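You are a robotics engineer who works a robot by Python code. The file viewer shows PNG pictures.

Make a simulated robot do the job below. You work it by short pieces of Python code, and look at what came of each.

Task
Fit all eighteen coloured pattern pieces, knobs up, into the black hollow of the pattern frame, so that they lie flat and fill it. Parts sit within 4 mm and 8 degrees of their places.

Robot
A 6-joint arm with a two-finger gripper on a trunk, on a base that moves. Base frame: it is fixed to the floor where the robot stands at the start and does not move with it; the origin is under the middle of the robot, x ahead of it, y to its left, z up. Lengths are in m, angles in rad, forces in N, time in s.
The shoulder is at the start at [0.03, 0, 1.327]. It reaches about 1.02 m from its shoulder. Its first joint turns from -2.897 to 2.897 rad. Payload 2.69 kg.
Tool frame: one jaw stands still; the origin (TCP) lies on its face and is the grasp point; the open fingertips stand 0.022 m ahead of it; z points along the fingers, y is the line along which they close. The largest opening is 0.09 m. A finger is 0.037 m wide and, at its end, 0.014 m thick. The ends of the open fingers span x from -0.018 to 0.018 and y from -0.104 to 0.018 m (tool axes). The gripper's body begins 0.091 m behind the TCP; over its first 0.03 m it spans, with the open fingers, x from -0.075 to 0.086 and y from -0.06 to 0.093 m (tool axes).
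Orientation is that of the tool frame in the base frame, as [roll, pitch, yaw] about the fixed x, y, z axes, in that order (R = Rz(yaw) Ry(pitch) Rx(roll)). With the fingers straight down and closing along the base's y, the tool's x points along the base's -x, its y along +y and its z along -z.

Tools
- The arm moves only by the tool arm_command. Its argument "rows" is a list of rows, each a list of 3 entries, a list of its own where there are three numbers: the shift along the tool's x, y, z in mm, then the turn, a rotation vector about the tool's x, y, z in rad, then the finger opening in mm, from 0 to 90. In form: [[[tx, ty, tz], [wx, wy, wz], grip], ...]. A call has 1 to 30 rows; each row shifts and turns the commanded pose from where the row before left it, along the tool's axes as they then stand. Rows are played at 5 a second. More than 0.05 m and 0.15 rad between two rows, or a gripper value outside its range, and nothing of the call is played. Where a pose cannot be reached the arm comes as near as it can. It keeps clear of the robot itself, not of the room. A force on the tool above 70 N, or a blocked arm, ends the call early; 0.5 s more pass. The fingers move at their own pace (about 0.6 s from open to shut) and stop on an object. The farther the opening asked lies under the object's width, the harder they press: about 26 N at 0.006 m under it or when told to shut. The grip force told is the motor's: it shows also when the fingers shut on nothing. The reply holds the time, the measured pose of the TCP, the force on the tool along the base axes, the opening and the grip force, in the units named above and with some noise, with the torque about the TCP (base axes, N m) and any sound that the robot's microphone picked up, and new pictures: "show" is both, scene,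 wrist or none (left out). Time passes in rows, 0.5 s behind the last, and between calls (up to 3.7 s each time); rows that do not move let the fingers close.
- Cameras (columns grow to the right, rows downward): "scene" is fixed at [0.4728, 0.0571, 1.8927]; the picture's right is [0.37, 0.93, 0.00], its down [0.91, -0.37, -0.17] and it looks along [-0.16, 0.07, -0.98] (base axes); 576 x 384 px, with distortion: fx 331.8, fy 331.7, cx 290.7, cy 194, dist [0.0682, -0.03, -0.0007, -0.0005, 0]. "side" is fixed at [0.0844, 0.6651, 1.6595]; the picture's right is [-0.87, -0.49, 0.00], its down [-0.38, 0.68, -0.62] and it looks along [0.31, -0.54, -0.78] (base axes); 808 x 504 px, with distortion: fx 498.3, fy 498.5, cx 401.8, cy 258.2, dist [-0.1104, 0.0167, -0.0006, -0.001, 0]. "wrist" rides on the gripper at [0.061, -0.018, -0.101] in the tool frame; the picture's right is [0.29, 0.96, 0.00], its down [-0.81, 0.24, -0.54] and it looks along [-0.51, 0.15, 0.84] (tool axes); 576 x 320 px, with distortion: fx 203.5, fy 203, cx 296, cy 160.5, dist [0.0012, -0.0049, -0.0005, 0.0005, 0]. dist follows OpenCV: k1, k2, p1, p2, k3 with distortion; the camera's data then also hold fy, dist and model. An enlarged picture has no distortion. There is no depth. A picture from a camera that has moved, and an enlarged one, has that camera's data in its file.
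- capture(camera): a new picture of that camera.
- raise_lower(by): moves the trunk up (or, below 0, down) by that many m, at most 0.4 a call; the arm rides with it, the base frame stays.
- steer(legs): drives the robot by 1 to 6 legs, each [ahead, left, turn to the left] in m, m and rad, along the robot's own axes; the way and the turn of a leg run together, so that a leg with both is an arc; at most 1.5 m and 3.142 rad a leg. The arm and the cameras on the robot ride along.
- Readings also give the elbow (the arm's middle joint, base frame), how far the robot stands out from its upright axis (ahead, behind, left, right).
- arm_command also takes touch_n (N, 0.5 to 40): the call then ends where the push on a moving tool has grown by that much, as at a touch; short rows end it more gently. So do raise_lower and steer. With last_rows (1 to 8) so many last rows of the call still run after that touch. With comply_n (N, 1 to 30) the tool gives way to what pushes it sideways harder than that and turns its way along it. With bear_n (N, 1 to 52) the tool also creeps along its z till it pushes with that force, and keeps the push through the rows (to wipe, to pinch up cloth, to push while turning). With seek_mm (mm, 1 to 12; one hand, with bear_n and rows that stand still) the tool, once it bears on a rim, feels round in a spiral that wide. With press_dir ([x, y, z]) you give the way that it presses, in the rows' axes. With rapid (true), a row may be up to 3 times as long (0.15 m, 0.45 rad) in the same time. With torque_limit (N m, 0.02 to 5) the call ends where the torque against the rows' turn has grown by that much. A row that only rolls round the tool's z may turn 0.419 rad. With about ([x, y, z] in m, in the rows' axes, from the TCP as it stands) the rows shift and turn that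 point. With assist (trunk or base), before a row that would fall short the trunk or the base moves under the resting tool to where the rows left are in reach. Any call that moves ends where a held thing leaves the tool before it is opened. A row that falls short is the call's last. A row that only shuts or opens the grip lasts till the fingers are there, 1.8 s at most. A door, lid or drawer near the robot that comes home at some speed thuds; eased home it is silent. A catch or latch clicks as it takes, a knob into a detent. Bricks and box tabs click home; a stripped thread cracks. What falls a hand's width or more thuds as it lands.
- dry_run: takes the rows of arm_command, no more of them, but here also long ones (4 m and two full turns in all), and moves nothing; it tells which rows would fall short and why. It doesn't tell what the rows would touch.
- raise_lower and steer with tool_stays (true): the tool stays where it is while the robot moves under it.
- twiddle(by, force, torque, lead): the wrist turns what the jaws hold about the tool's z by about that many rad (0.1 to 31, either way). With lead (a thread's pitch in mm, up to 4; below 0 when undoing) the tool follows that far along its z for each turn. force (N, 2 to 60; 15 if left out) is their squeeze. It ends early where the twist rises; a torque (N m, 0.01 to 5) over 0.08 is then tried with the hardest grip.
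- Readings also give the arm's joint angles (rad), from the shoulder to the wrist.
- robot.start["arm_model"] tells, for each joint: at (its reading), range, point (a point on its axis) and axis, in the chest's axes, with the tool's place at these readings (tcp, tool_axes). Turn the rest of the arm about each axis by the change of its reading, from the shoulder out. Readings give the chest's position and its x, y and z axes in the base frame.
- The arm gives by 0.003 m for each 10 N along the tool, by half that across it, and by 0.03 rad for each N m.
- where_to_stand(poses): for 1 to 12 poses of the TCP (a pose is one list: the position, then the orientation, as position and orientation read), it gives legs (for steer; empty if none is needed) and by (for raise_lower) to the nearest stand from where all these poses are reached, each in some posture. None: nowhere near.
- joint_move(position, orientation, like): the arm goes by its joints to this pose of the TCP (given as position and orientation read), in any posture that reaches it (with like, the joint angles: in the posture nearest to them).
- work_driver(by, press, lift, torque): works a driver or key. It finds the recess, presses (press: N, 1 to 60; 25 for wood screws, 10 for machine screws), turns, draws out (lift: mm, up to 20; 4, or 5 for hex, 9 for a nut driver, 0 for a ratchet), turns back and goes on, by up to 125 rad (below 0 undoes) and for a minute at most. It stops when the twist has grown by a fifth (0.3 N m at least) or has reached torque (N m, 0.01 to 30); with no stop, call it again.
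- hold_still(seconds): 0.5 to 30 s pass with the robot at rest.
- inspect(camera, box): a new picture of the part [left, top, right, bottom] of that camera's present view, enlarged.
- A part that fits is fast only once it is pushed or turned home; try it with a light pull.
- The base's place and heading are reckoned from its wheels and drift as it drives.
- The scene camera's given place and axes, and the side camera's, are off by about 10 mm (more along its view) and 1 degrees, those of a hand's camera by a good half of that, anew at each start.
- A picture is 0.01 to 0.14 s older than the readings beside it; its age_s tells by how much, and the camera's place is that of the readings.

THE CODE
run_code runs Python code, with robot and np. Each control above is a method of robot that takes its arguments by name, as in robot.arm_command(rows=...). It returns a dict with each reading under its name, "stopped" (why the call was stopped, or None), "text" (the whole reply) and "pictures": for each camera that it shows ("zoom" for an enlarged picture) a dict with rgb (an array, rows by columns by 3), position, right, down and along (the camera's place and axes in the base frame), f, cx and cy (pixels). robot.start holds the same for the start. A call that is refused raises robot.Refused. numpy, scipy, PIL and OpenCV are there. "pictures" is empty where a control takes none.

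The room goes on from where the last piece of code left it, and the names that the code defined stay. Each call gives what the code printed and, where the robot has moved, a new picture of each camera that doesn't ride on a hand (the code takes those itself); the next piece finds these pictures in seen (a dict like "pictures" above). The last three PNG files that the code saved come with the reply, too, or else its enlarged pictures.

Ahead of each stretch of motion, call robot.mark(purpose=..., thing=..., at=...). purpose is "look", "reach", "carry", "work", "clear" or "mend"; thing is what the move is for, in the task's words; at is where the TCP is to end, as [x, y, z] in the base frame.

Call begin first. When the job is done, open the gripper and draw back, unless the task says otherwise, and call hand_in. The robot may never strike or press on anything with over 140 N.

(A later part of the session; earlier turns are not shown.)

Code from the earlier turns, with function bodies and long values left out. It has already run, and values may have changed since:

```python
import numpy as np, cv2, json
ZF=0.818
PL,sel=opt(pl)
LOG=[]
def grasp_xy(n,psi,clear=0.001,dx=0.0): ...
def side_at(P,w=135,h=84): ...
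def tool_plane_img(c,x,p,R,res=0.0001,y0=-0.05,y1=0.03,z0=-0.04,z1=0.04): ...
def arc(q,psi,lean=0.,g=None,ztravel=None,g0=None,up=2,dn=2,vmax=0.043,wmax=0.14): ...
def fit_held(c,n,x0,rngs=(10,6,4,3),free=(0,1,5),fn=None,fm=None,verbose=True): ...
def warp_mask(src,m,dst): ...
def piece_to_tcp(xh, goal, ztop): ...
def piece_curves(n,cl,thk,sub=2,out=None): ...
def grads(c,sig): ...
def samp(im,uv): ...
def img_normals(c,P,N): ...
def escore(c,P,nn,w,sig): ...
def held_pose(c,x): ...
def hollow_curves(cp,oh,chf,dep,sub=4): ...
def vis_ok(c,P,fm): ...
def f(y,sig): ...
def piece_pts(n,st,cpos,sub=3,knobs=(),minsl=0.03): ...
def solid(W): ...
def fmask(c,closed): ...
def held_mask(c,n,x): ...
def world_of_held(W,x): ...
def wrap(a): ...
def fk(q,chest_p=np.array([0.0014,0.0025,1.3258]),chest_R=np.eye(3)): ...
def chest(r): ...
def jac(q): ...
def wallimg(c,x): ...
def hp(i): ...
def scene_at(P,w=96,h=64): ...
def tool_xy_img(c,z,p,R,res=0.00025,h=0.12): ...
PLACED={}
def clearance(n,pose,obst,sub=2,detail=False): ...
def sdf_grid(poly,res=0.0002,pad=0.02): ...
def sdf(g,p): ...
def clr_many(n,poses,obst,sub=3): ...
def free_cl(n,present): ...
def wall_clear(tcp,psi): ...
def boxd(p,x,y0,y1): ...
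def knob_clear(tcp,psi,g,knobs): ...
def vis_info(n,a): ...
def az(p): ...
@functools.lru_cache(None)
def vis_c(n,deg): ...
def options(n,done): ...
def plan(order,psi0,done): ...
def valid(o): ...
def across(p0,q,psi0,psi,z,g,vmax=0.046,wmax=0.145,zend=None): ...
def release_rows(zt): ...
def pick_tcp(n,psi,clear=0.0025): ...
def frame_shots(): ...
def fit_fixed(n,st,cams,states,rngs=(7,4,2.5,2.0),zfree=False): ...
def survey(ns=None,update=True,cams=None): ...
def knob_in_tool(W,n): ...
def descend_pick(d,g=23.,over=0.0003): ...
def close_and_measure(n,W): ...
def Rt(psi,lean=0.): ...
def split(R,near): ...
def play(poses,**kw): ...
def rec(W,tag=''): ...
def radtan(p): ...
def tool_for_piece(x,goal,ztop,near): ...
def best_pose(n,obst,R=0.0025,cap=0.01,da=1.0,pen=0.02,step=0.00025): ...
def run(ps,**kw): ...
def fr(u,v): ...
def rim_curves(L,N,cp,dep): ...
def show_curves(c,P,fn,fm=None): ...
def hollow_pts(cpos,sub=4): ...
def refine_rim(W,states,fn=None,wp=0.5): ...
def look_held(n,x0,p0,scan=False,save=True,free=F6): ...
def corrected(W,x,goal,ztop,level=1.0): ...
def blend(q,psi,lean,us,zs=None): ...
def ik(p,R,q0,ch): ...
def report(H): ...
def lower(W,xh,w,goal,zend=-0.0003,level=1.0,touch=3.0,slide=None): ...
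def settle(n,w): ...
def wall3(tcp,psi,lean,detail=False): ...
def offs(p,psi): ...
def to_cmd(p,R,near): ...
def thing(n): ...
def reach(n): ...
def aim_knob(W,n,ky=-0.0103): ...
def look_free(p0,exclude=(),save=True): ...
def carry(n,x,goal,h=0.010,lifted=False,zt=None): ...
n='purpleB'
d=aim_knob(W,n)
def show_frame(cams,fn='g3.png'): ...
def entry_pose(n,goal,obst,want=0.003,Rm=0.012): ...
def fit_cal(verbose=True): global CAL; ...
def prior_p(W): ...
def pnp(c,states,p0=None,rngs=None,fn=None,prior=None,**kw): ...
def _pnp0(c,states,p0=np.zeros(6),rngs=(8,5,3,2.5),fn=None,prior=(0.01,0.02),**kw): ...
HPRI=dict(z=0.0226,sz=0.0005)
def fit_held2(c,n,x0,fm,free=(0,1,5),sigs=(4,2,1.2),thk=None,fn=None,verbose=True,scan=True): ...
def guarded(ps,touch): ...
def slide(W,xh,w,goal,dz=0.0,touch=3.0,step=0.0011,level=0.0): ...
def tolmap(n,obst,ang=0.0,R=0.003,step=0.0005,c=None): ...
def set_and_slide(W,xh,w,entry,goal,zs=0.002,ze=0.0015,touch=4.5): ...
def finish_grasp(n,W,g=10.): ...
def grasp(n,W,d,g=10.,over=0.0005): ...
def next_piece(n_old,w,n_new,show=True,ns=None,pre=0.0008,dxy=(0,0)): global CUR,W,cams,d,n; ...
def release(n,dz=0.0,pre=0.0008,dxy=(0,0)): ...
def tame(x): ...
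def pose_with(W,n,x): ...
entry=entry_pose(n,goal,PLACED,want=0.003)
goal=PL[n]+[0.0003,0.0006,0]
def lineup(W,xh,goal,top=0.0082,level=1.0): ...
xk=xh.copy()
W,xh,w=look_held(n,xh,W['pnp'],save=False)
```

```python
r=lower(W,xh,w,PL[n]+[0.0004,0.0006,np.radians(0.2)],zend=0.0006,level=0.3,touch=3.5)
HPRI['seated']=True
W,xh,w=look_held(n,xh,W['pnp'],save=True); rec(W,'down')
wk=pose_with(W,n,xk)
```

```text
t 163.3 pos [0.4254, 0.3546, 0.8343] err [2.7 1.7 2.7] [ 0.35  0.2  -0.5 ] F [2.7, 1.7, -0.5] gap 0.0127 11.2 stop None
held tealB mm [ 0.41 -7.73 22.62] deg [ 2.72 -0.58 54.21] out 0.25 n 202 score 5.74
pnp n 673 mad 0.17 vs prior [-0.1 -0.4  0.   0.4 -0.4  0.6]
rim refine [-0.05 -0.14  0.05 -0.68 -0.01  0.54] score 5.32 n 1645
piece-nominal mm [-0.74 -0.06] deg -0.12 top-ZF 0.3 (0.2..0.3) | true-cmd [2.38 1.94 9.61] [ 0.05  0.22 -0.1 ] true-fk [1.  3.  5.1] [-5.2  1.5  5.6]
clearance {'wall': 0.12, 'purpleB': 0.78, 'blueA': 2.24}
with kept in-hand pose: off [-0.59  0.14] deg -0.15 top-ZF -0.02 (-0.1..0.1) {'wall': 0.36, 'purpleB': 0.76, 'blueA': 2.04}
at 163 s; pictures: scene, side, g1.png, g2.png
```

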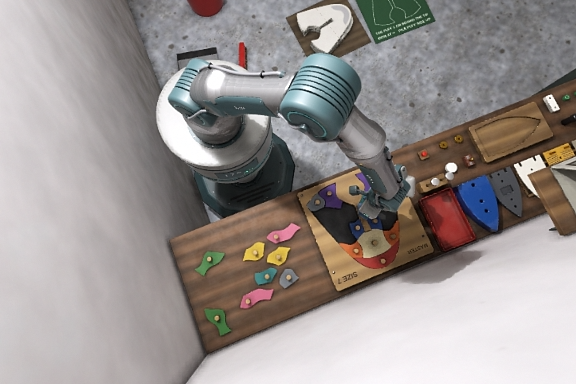

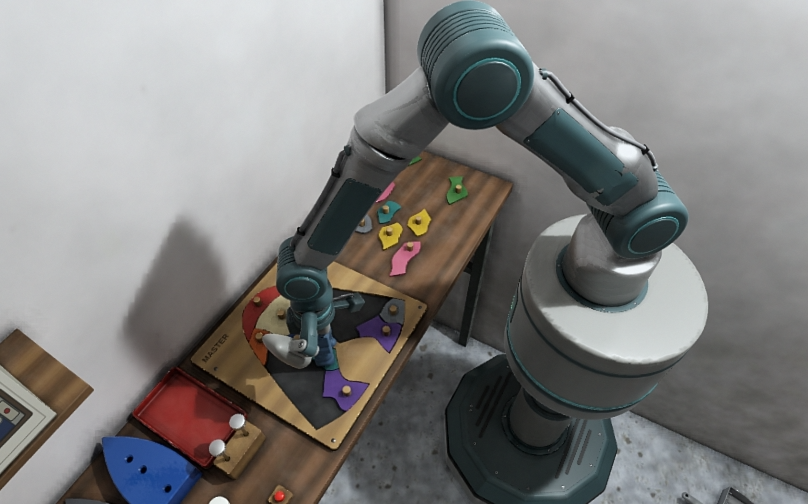

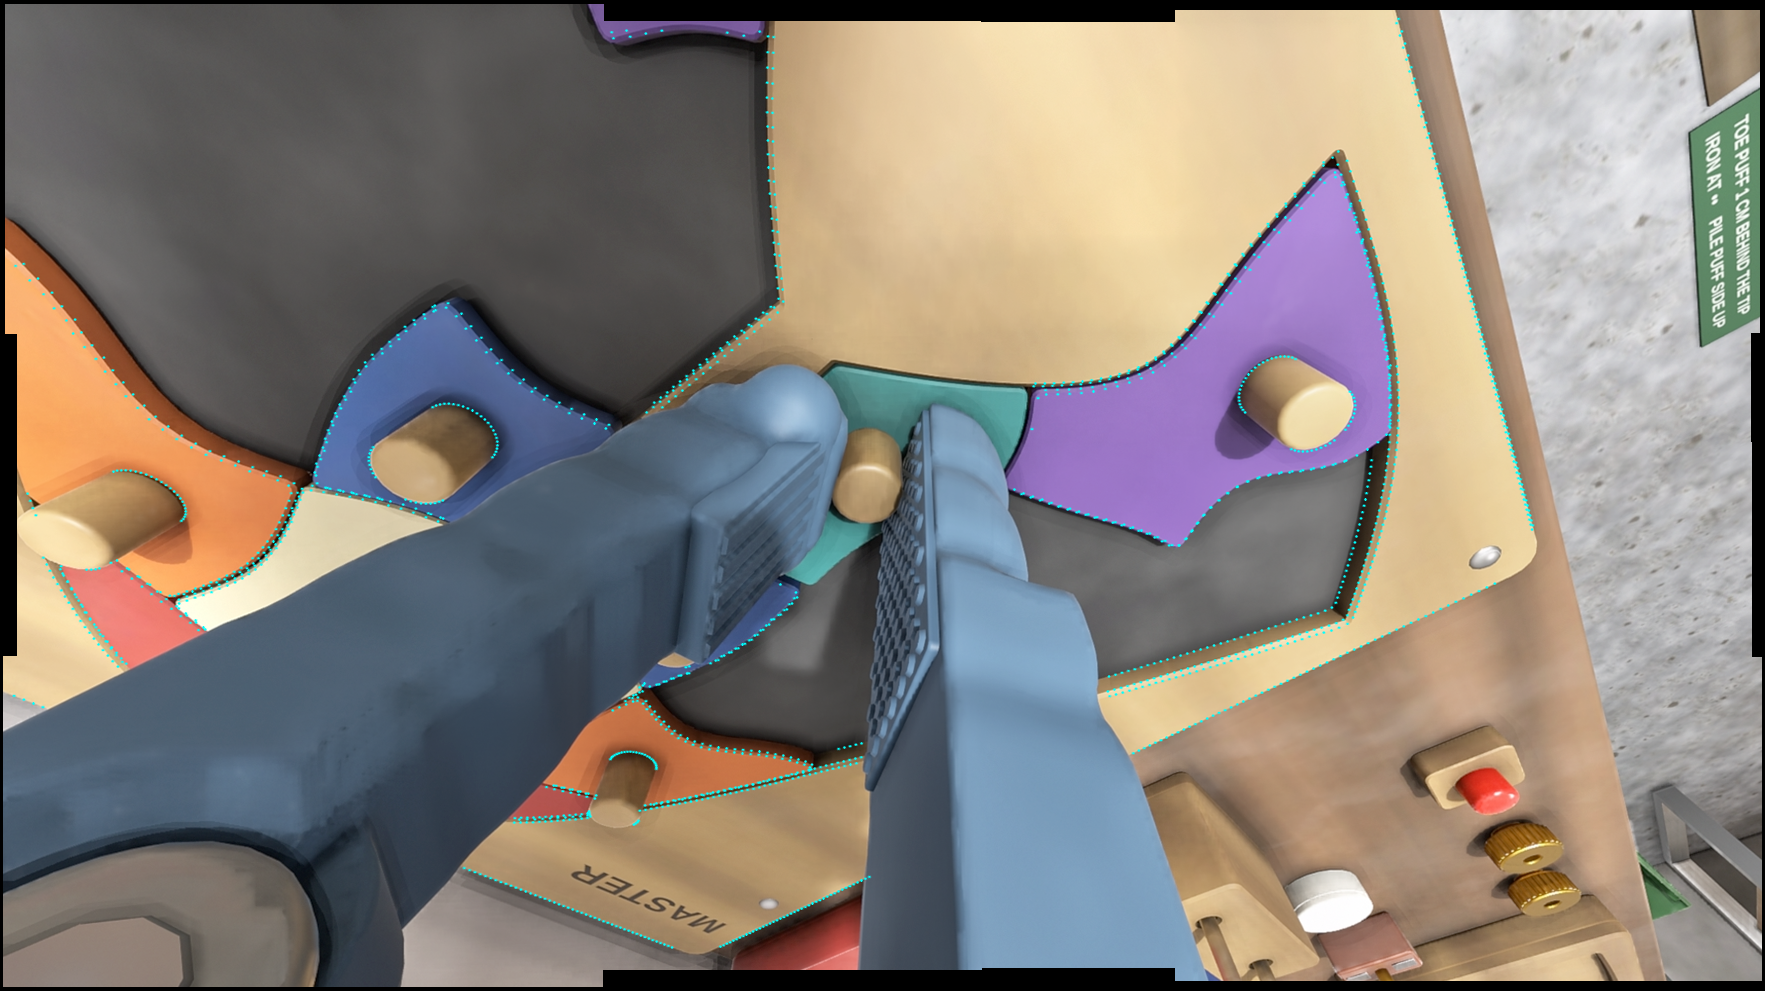

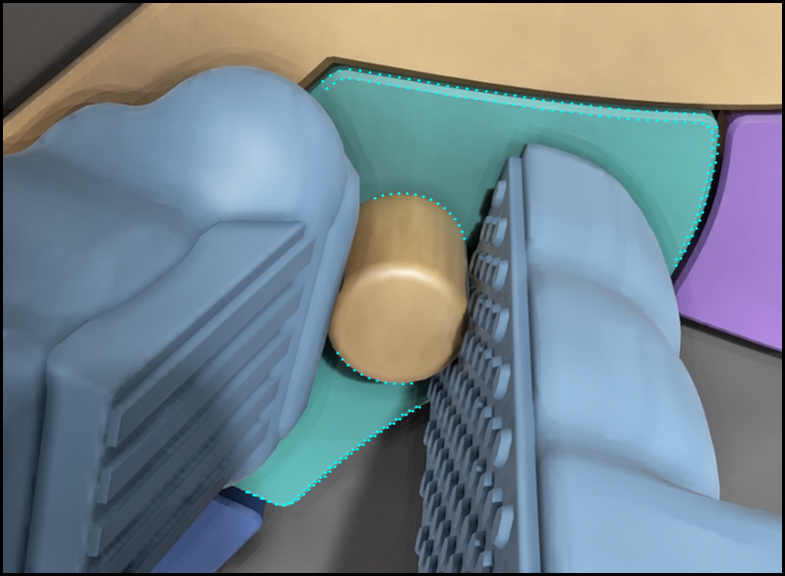

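```python
next_piece('tealB',wk,'yellowB',pre=0.0,dxy=(0.0006,0.0))
tolmap('yellowB',PLACED)
```

```text
t 165.1 pos [0.4244, 0.3575, 0.8612] err [3.7 3.7 3.6] [ 0.16  0.27 -0.5 ] F [0.2, -0.8, -0.2] gap 0.0199 0.1 stop None
rows 13 wall 105.2 every row is in reach
t 168.8 pos [0.4835, 0.0326, 0.8472] err [1.1 1.8 1.9] [-0.21  0.01 -0.28] F [0.1, 0.4, 0.2] gap 0.0221 0.1 stop None
greyA    off [-0.63 -1.05] -0.13 moved [0.01 0.  ] 0.04 z -0.25 [0.71, 0.92]
purpleA  off [0.71 0.49] 0.45 moved [-0.02 -0.02] -0.01 z -0.11 [0.87, 0.73]
red      off [ 0.85 -0.27] -0.58 moved [-0.05 -0.  ] 0.04 z -0.09 [0.34, 0.64]
purpleB  off [-0.69  0.35] 0.13 moved [0.   0.01] 0.01 z -0.30 [0.92, 0.92]
cream    off [ 0.55 -0.22] 0.2 moved [ 0.   -0.01] 0.0 z -0.52 [0.79, 0.99]
orangeA  off [ 0.26 -0.32] 0.21 moved [-0.    0.01] -0.05 z -0.24 [0.5, 0.69]
orangeB  off [ 2.15 -0.66] -0.56 moved [-0.01  0.02] -0.04 z -0.61 [0.74, 0.56]
blueB    off [0.82 0.54] 0.05 moved [-0.01 -0.01] 0.04 z -0.40 [0.8, 0.73]
blueA    off [ 1.14 -0.39] 0.44 moved [-0.01 -0.  ] -0.0 z -0.31 [0.63, 0.67]
tealB    off [-0.09 -0.83] 0.43 moved [-0.1  -0.98] 0.58 z -0.36 [0.67, 0.73]
pnp n 754 mad 0.32 vs prior [ 0.4 -1.1 -0.7  0.5 -0.6  0.6]
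true-cmd [2.03 2.   8.46] [-0.15  0.24  0.11] true-fk [1.13 2.94 5.62] [-4.   4.7  6. ]
to go [  0.54  -1.83 -19.29] tilt [-2.61 -0.05]
   y: -3.0 -2.5 -2.0 -1.5 -1.0 -0.5  0.0  0.5  1.0  1.5  2.0  2.5  3.0
-3.0     .    . -0.3  0.2  0.7  0.5  0.0    .    .    .    .    .    .
-2.5     .    .    .  0.0  0.5  0.7  0.2 -0.3    .    .    .    .    .
-2.0     .    .    . -0.1  0.3  0.8  0.3 -0.2    .    .    .    .    .
-1.5     .    .    . -0.3  0.2  0.7  0.4 -0.1    .    .    .    .    .
-1.0     .    .    .    .  0.0  0.5  0.5  0.0    .    .    .    .    .
-0.5     .    .    .    . -0.2  0.3  0.6  0.1 -0.4    .    .    .    .
 0.0     .    .    .    . -0.3  0.1  0.4  0.2 -0.3    .    .    .    .
 0.5     .    .    .    .    . -0.0 -0.1 -0.2 -0.4    .    .    .    .
 1.0     .    .    .    .    . -0.4    .    .    .    .    .    .    .
 1.5     .    .    .    .    .    .    .    .    .    .    .    .    .
 2.0     .    .    .    .    .    .    .    .    .    .    .    .    .
 2.5     .    .    .    .    .    .    .    .    .    .    .    .    .
 3.0     .    .    .    .    .    .    .    .    .    .    .    .    .
at 169 s; pictures: scene, side, g3.png
```

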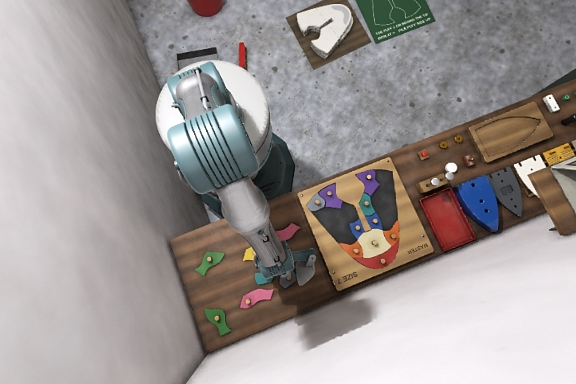

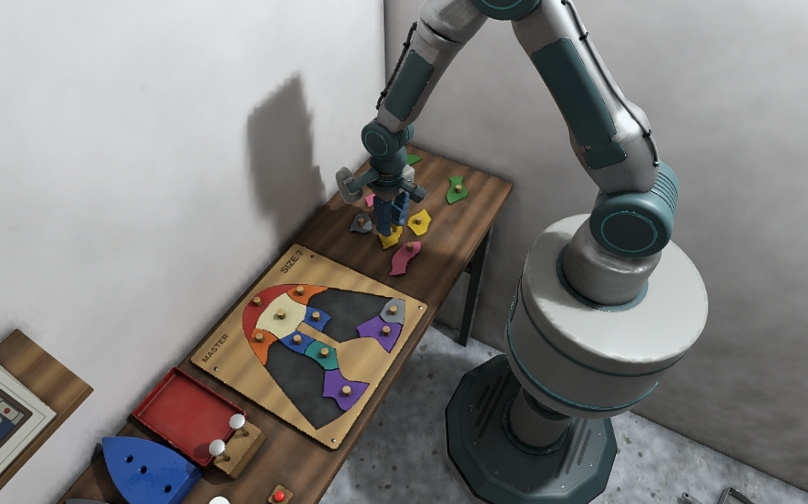

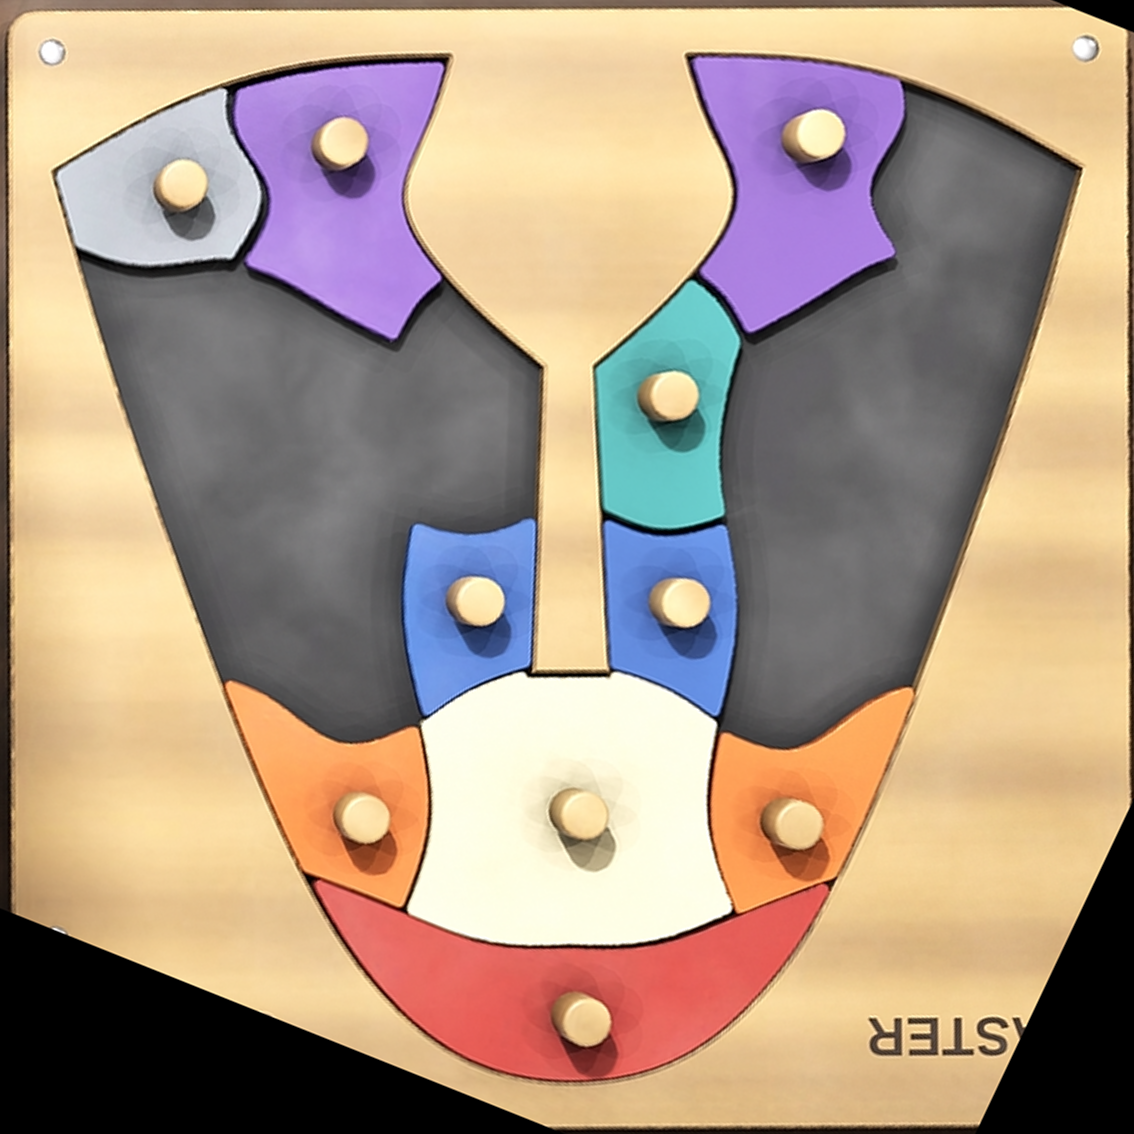

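```python
W,xh,w=grasp(n,W,d)
assert 0.012<LOG[-1]['finger_gap']<0.0145
goal=PL[n]+[0.0003,0.0,0]
entry=entry_pose(n,goal,PLACED,want=0.0027,Rm=0.016)
for u in np.linspace(0,1,7): print(round(u,2),clearance(n,goal+(entry-goal)*u,PLACED,detail=True))
xh=tame(xh)
carry(n,xh,entry,h=0.011)
W,xh,w=look_held(n,xh,None,save=True); rec(W,'hover')
print('to entry',((entry-w[:3])[:2]*1000).round(2))
```

```text
t 170.3 pos [0.4856, 0.0316, 0.8283] err [2.7 2.7 2.9] [-0.21  0.01 -0.28] F [-0.3, -0.7, 1.9] gap 0.0221 0.1 stop None
pnp n 648 mad 0.33 vs prior [ 0.5 -0.8 -1.   0.4  0.2  0.2]
true-cmd [4.02 1.98 9.37] [-0.13  0.26  0.1 ] true-fk [1.15 3.2  6.06] [-3.4  4.6  6.7]
to go [-1.98  0.01 -0.3 ] tilt [-2.62 -0.02]
t 171.2 pos [0.4857, 0.0316, 0.8282] err [2.8 2.7 2.8] [ 0.11  0.1  -0.33] F [0.3, -0.4, 4.2] gap 0.0132 14.6 stop None
held yellowB mm [ 0.88 -7.58 23.29] deg [ 3.13 -0.58 17.99] out 0.15 n 336 score 4.203
pnp n 629 mad 0.33 vs prior [ 0.7 -0.8 -1.1  0.9  0.1  0.6]
rim refine [ 0.88 -0.24 -0.24 -1.98 -3.14 -0.22] score 4.93 n 1413
piece-nominal mm [ -14.51 -220.3 ] deg -133.85 top-ZF -6.76 (-7.4..-6.3) | true-cmd [3.92 2.47 9.5 ] [-0.11  0.21  0.02] true-fk [0.9 3.9 6.4] [-6.   3.1  4.7]
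on table: moved [1.75 3.36] 2.88 z -0.26
entry [-15.   -3.5] -3.0 clear 2.53 goal clear 0.14
0.0 {'wall': 0.5, 'cream': 1.53, 'orangeA': 0.14, 'blueB': 0.7}
0.17 {'wall': 0.98, 'cream': 3.55, 'orangeA': 1.93, 'blueB': 1.05}
0.33 {'wall': 1.31, 'cream': 5.65, 'orangeA': 3.58, 'blueB': 1.2}
0.5 {'wall': 1.65, 'cream': 7.87, 'orangeA': 5.04, 'blueB': 1.51}
0.67 {'wall': 1.99, 'orangeA': 6.48, 'blueB': 1.87}
0.83 {'wall': 2.3, 'orangeA': 7.98, 'blueB': 2.16}
1.0 {'wall': 2.53, 'orangeA': 9.48, 'blueB': 2.46}
rows 24 wall 104.6 every row is in reach
t 176.5 pos [0.479, 0.2424, 0.8451] err [3.6 2.1 3.5] [ 0.08  0.24 -0.67] F [-0.5, 0.2, -0.5] gap 0.0129 14.3 stop None
held yellowB mm [ 1.03 -7.56 23.03] deg [ 2.76 -0.78 18.17] out 0.07 n 332 score 5.391
pnp n 936 mad 0.33 vs prior [-3.1  0.1 -0.4  0.6 -0.1  0.4]
rim refine [ 0.01 -0.49  0.04 -1.57  0.01  0.17] score 5.04 n 2466
piece-nominal mm [-13.91  -2.57] deg -3.16 top-ZF 10.06 (9.4..10.5) | true-cmd [3.61 1.21 9.89] [ 0.09  0.09 -0.2 ] true-fk [1.1 2.5 5.5] [-2.3 -2.1  6.2]
clearance {'wall': 3.16, 'orangeA': 9.38, 'blueB': 1.86}
to entry [-0.79 -0.93]
at 176 s; pictures: scene, side, g1.png, g2.png
```

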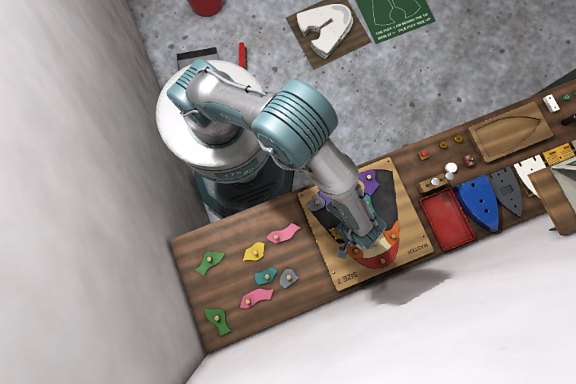

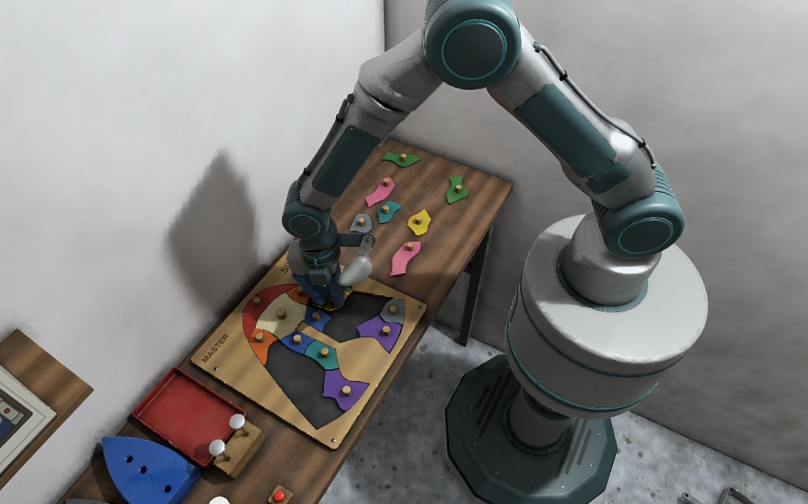

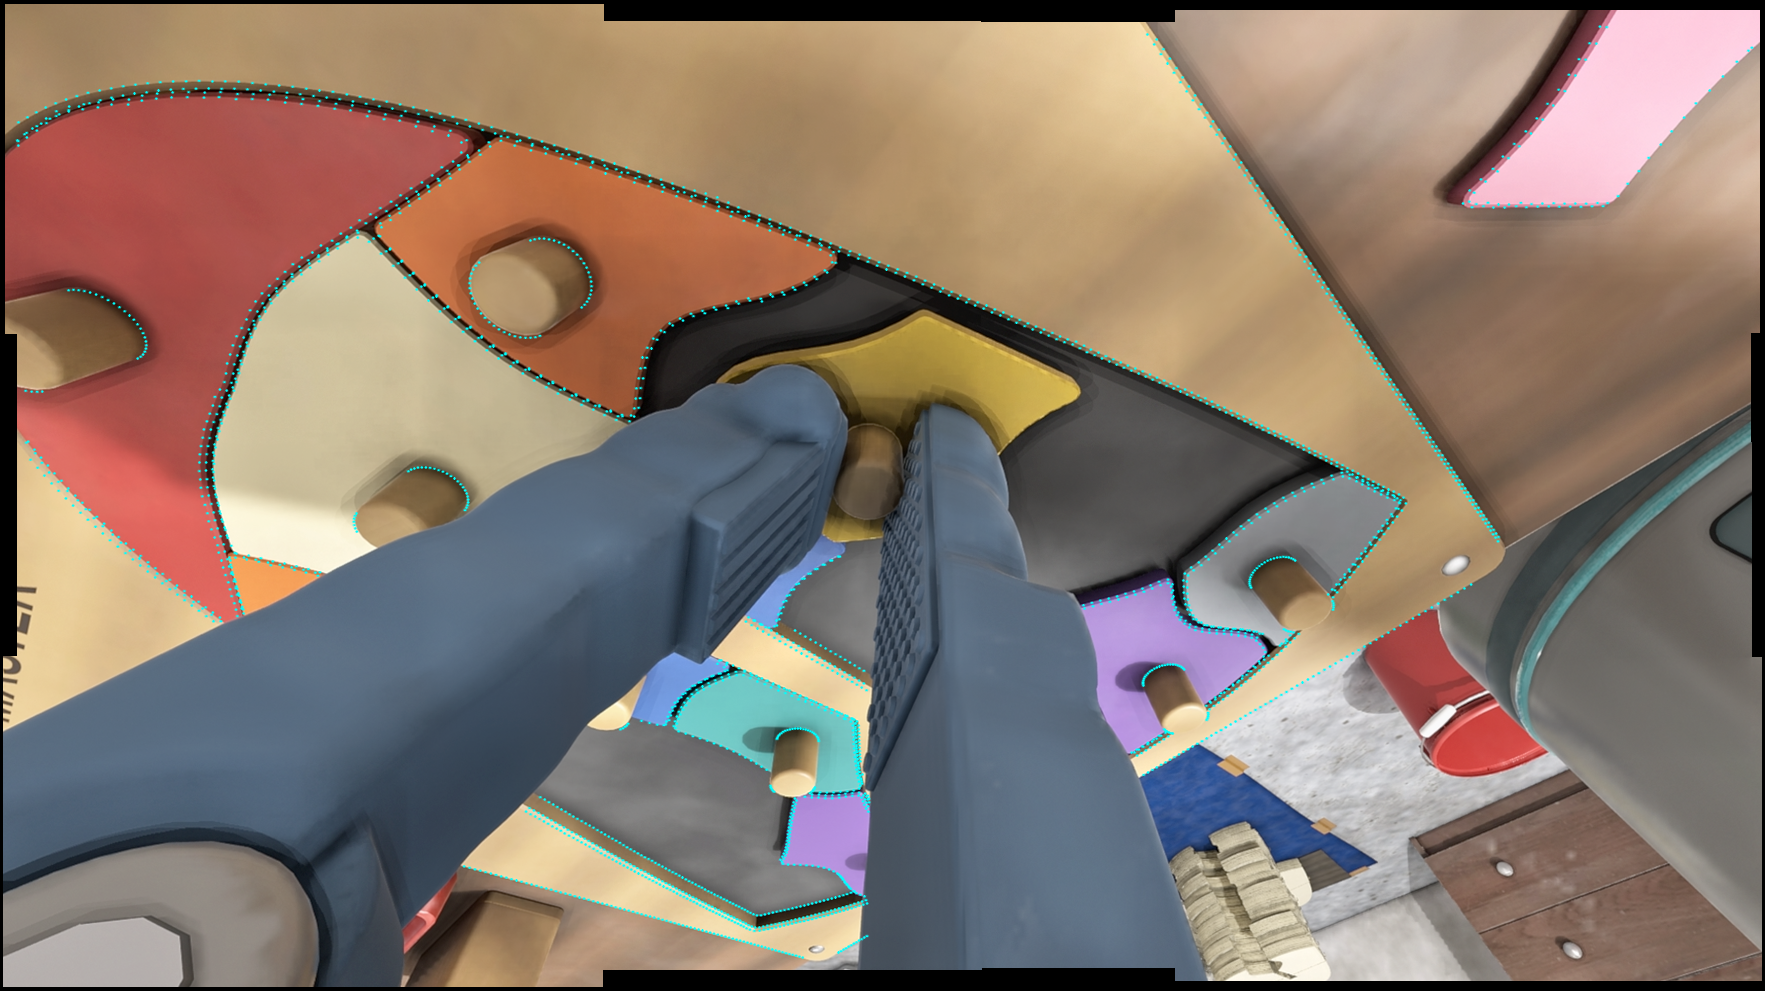

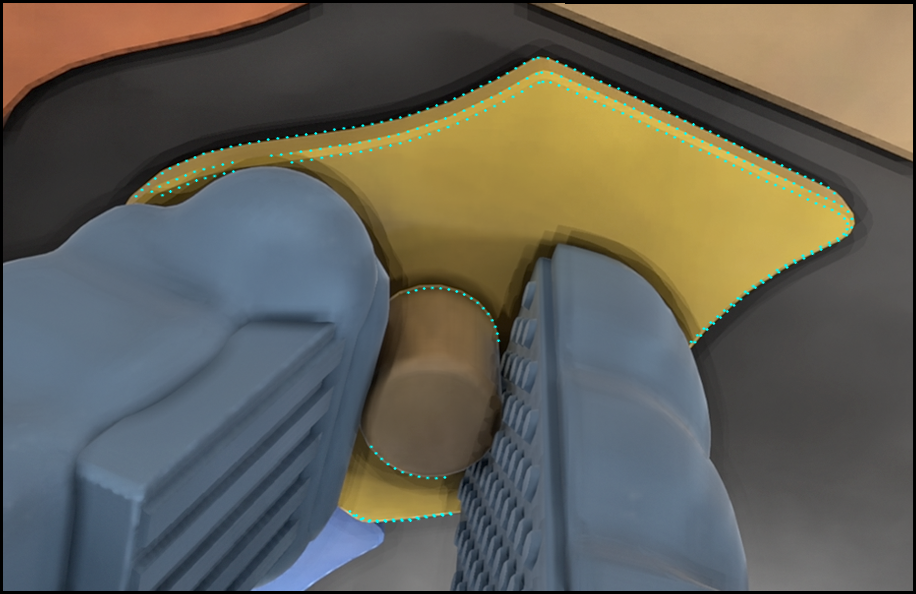

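```python
xk=xh.copy()
r=set_and_slide(W,xh,w,entry+[0.0006,0.0005,0],PL[n]+[0.0004,0.0001,0],zs=0.0024,ze=0.0016)
HPRI['seated']=True
W,xh,w=look_held(n,xh,W['pnp'],save=True); rec(W,'slid')
wk=pose_with(W,n,xk)
```

```text
t 178.8 pos [0.4923, 0.2442, 0.8374] err [3.  1.6 4.3] [ 0.36  0.14 -0.54] F [0.1, 0.2, 0.4] gap 0.0129 14.8 stop None
held yellowB mm [ 1.48 -7.67 22.31] deg [ 2.9  -0.92 17.93] out -0.01 n 249 score 4.976
pnp n 853 mad 0.35 vs prior [-2.6 -0.2  0.6  0.3  2.6  0.5]
rim refine [-0.37 -0.54  0.06 -1.92  1.37 -0.02] score 4.94 n 2326
piece-nominal mm [ 0.53 -0.17] deg -0.1 top-ZF 2.79 (2.4..3.1) | true-cmd [ 3.38  1.17 10.35] [ 0.32  0.04 -0.06] true-fk [0.3 2.4 4.4] [-4.   0.7  8.4]
clearance {'wall': 0.3, 'cream': 1.54, 'orangeA': -0.05, 'blueB': 0.86}
with kept in-hand pose: off [0.19 0.16] deg 0.13 top-ZF 2.08 (1.9..2.2) {'wall': 0.65, 'cream': 1.43, 'orangeA': 0.22, 'blueB': 0.54}
at 179 s; pictures: scene, side, g1.png, g2.png
```

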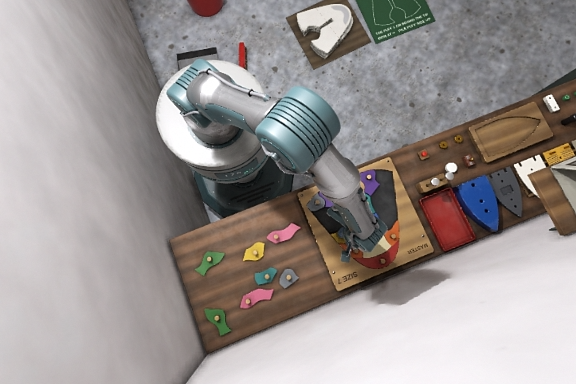

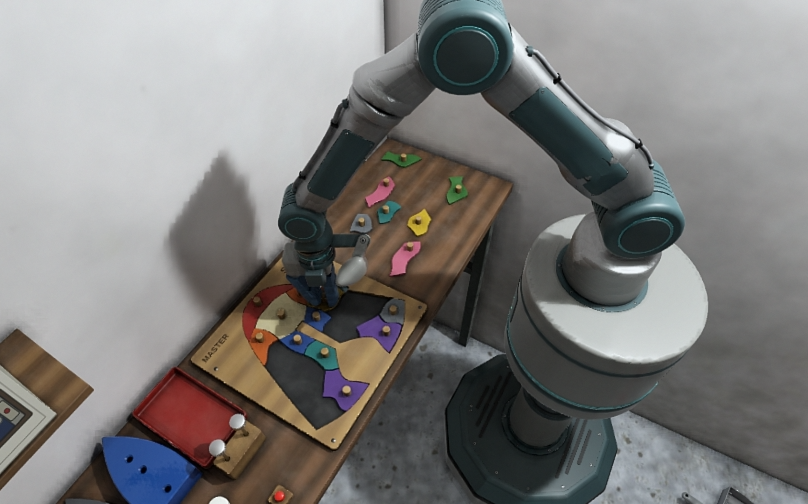

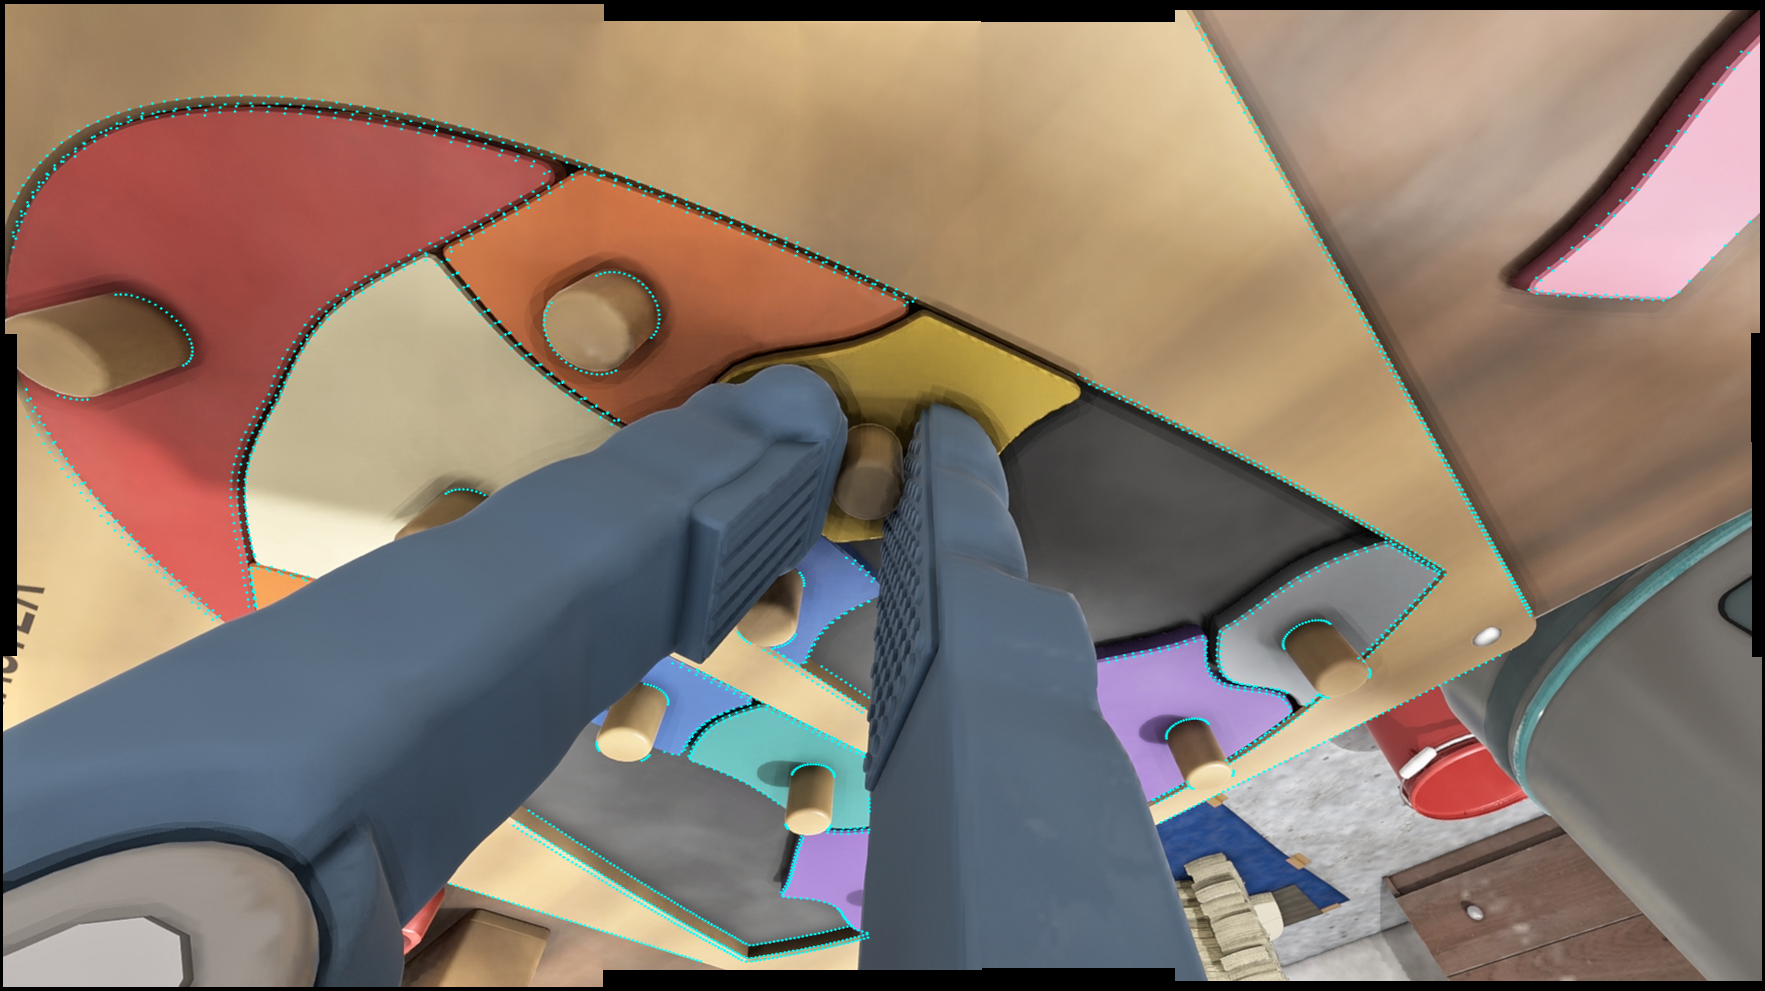

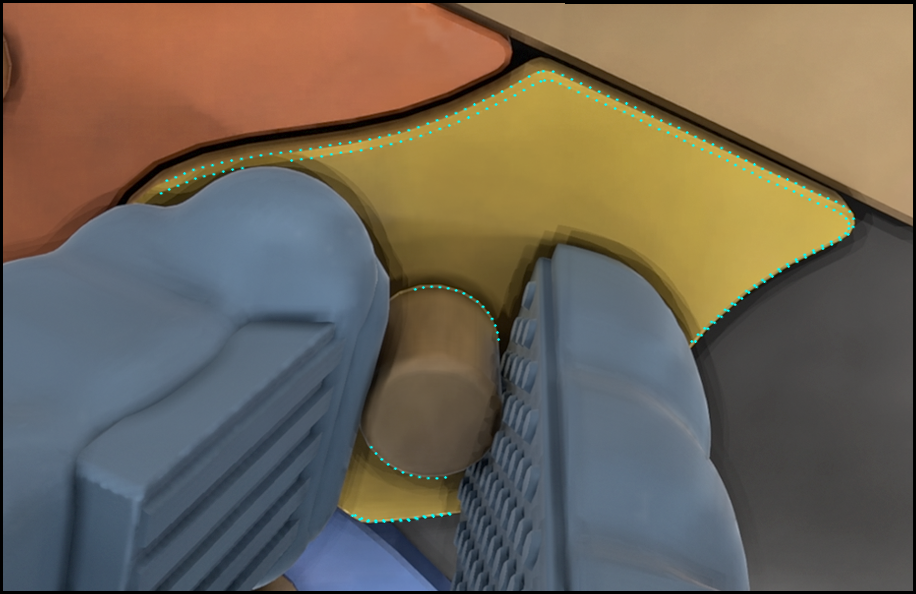

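```python
next_piece('yellowB',wk,'greyB',pre=0.0,dxy=(0.0006,0.0))
tolmap('greyB',PLACED)
bp,c=best_pose('greyB',PLACED); print((bp-PL['greyB'])*[1000,1000,57.3],c)
```

```text
t 180.5 pos [0.4924, 0.245, 0.8597] err [6.  4.3 2.4] [ 0.21  0.18 -0.54] F [0.7, -0.4, 0.3] gap 0.0199 0.0 stop None
rows 13 wall 59.5 every row is in reach
t 183.6 pos [0.5444, 0.033, 0.8484] err [ 2.7 -0.1  3.1] [ 0.16  0.15 -0.09] F [-0.2, -0.1, -0.2] gap 0.0219 0.0 stop None
greyA    off [-0.63 -1.05] -0.13 moved [-0.01  0.  ] -0.0 z -0.25 [0.69, 0.93]
purpleA  off [0.72 0.48] 0.46 moved [ 0.01 -0.  ] 0.0 z -0.10 [0.87, 0.73]
red      off [ 0.85 -0.29] -0.45 moved [-0.05 -0.02] 0.17 z 0.04 [0.31, 0.63]
purpleB  off [-0.69  0.36] 0.13 moved [0.   0.01] -0.0 z -0.30 [0.91, 0.92]
cream    off [ 0.56 -0.19] 0.24 moved [0.   0.03] 0.04 z -0.48 [0.78, 0.99]
orangeA  off [0.82 0.  ] -0.32 moved [0.56 0.33] -0.53 z -0.12 [0.38, 0.91]
orangeB  off [ 1.93 -0.71] -0.68 moved [-0.22 -0.06] -0.12 z -0.58 [0.73, 0.61]
blueB    off [0.84 0.55] 0.1 moved [0.01 0.01] 0.05 z -0.39 [0.78, 0.7]
blueA    off [ 1.14 -0.39] 0.46 moved [-0.  0.] 0.01 z -0.31 [0.63, 0.67]
tealB    off [-0.09 -0.85] 0.41 moved [ 0.   -0.01] -0.02 z -0.34 [0.67, 0.7]
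yellowB  off [1.46 0.33] 0.04 moved [0.66 0.17] -0.09 z -0.41 [0.82, 1.0]
pnp n 978 mad 0.3 vs prior [-3.   0.5 -0.   0.1  0.1 -1.3]
true-cmd [2.91 0.39 9.32] [0.03 0.14 0.39] true-fk [1.89 2.65 5.67] [-5.6 -0.9  7.9]
to go [ -0.17  -0.42 -20.16] tilt [-2.94  0.17]
   y: -3.0 -2.5 -2.0 -1.5 -1.0 -0.5  0.0  0.5  1.0  1.5  2.0  2.5  3.0
-3.0     .    .    .    .    .    .    .    .    .    .    .    .    .
-2.5     .    .    .    .    .    .    .    .    .    .    .    .    .
-2.0     .    .    .    .    .    .    .    .    .    .    .    .    .
-1.5     .    .    .    .    .    .    .    .    .    .    .    .    .
-1.0     .    .    .    .    .    .    .    .    .    .    .    .    .
-0.5     .    .    .    .    .    . -0.1 -0.2 -0.4    .    .    .    .
 0.0     .    .    .    .    .    . -0.3  0.1 -0.1    .    .    .    .
 0.5     .    .    .    .    .    .    . -0.2 -0.2    .    .    .    .
 1.0     .    .    .    .    .    .    . -0.4 -0.3    .    .    .    .
 1.5     .    .    .    .    .    .    .    . -0.4    .    .    .    .
 2.0     .    .    .    .    .    .    .    .    .    .    .    .    .
 2.5     .    .    .    .    .    .    .    .    .    .    .    .    .
 3.0     .    .    .    .    .    .    .    .    .    .    .    .    .
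[0.   0.75 0.  ] 0.00013427986
at 184 s; pictures: scene, side, g3.png
```

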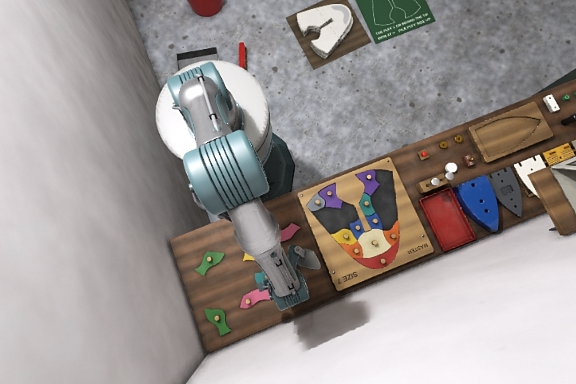

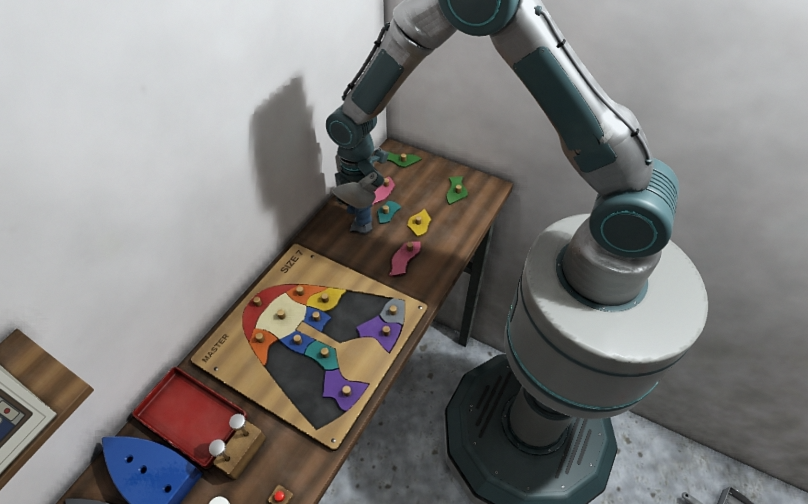

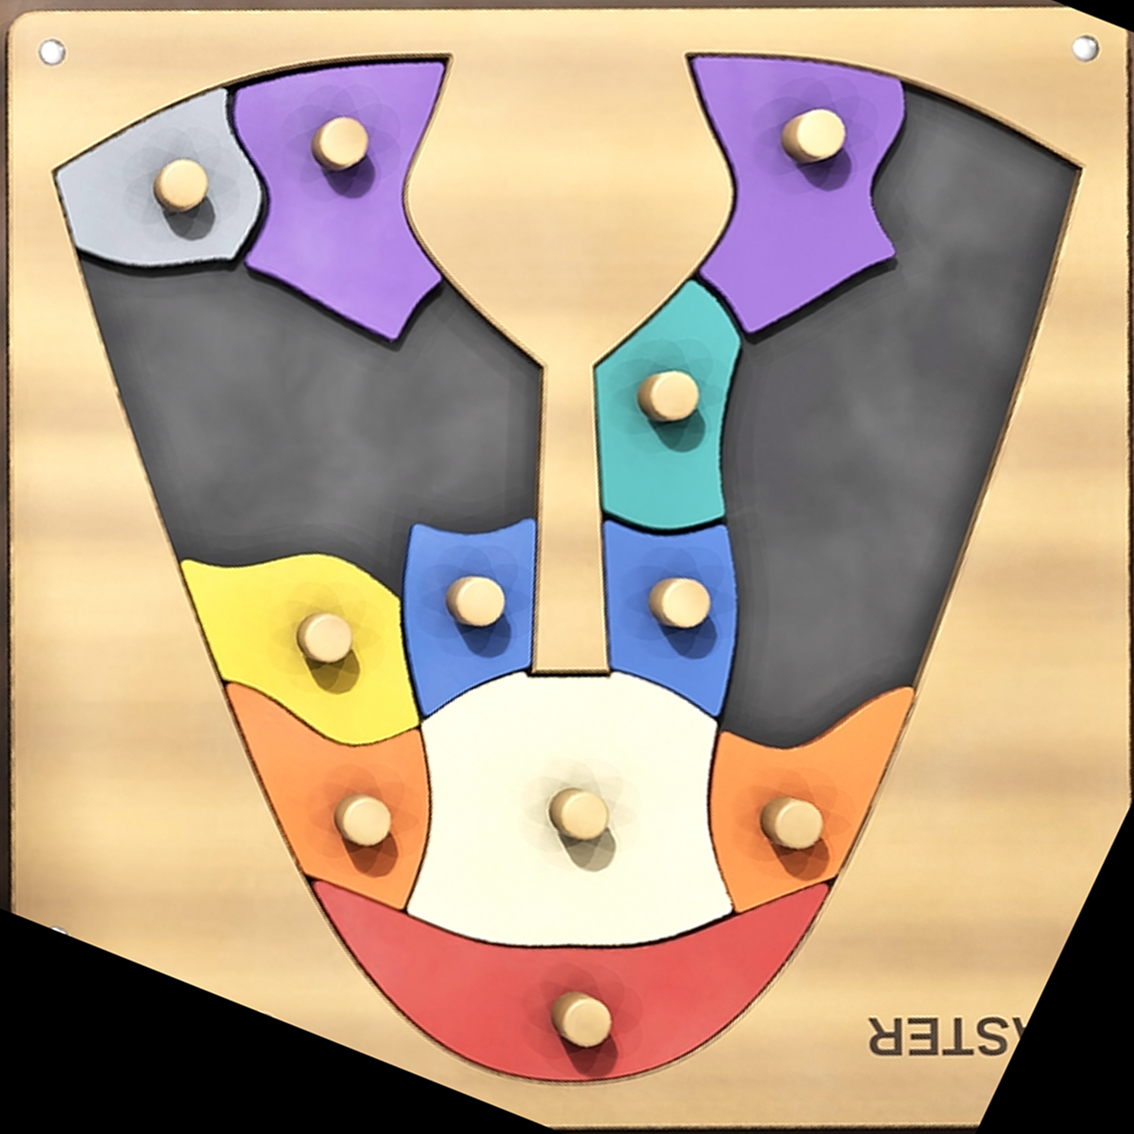

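```python
import heapq
from scipy import ndimage as ndi
def bottleneck(n,obst,goal,xs,ys,As,want=0.002):
    G=np.stack(np.meshgrid(xs,ys,As,indexing='ij'),-1); sh=G.shape[:3]; F=G.reshape(-1,3)
    C=np.concatenate([np.min(list(clr_many(n,PL[n]+F[i:i+20000],obst,sub=5).values()),0) for i in range(0,len(F),20000)]).reshape(sh)
    j0=tuple(np.abs(a-v).argmin() for a,v in zip((xs,ys,As),goal-PL[n]))
    for th in np.arange(0.0004,-0.003,-0.0001):
        L,_=ndi.label(C>=th,np.ones((3,3,3)))
        if L[j0] and C[L==L[j0]].max()>=want: print('opens at',round(th*1000,2)); return C,G,L==L[j0],j0
    return C,G,None,j0
xs=np.arange(-0.002,0.030,0.0004); ys=np.arange(-0.016,0.005,0.0004); As=np.radians(np.arange(-40,40.1,1.0))
import time; t0=time.time()
C,G,M,j0=bottleneck('greyB',PLACED,bp,xs,ys,As); print(time.time()-t0)
P2=dict(PLACED); P2['purpleB']=PLACED['purpleB']+[0,-0.0009,0,0]
print(clearance('purpleB',P2['purpleB'],P2,detail=True),clearance('purpleB',PLACED['purpleB'],PLACED,detail=True))
C2,G,M2,j0=bottleneck('greyB',P2,bp-[0,0.0004,0],xs,ys,As)
tolmap('greyB',P2)
```

```text
6.149715185165405
{'wall': -0.19, 'tealB': 1.32} {'wall': -0.23, 'tealB': 1.93}
   y: -3.0 -2.5 -2.0 -1.5 -1.0 -0.5  0.0  0.5  1.0  1.5  2.0  2.5  3.0
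-3.0     .    .    .    .    .    .    .    .    .    .    .    .    .
-2.5     .    .    .    .    .    .    .    .    .    .    .    .    .
-2.0     .    .    .    .    .    .    .    .    .    .    .    .    .
-1.5     .    .    .    .    .    .    .    .    .    .    .    .    .
-1.0     .    .    .    . -0.3 -0.3    .    .    .    .    .    .    .
-0.5     .    .    .    . -0.2  0.2  0.0 -0.2 -0.4    .    .    .    .
 0.0     .    .    .    . -0.4  0.0  0.4  0.3 -0.1    .    .    .    .
 0.5     .    .    .    .    . -0.2  0.2  0.3 -0.2    .    .    .    .
 1.0     .    .    .    .    .    . -0.1  0.2 -0.3    .    .    .    .
 1.5     .    .    .    .    .    . -0.4  0.0 -0.4    .    .    .    .
 2.0     .    .    .    .    .    .    . -0.2    .    .    .    .    .
 2.5     .    .    .    .    .    .    .    .    .    .    .    .    .
 3.0     .    .    .    .    .    .    .    .    .    .    .    .    .
at 184 s; pictures: none, as the robot has not moved
```

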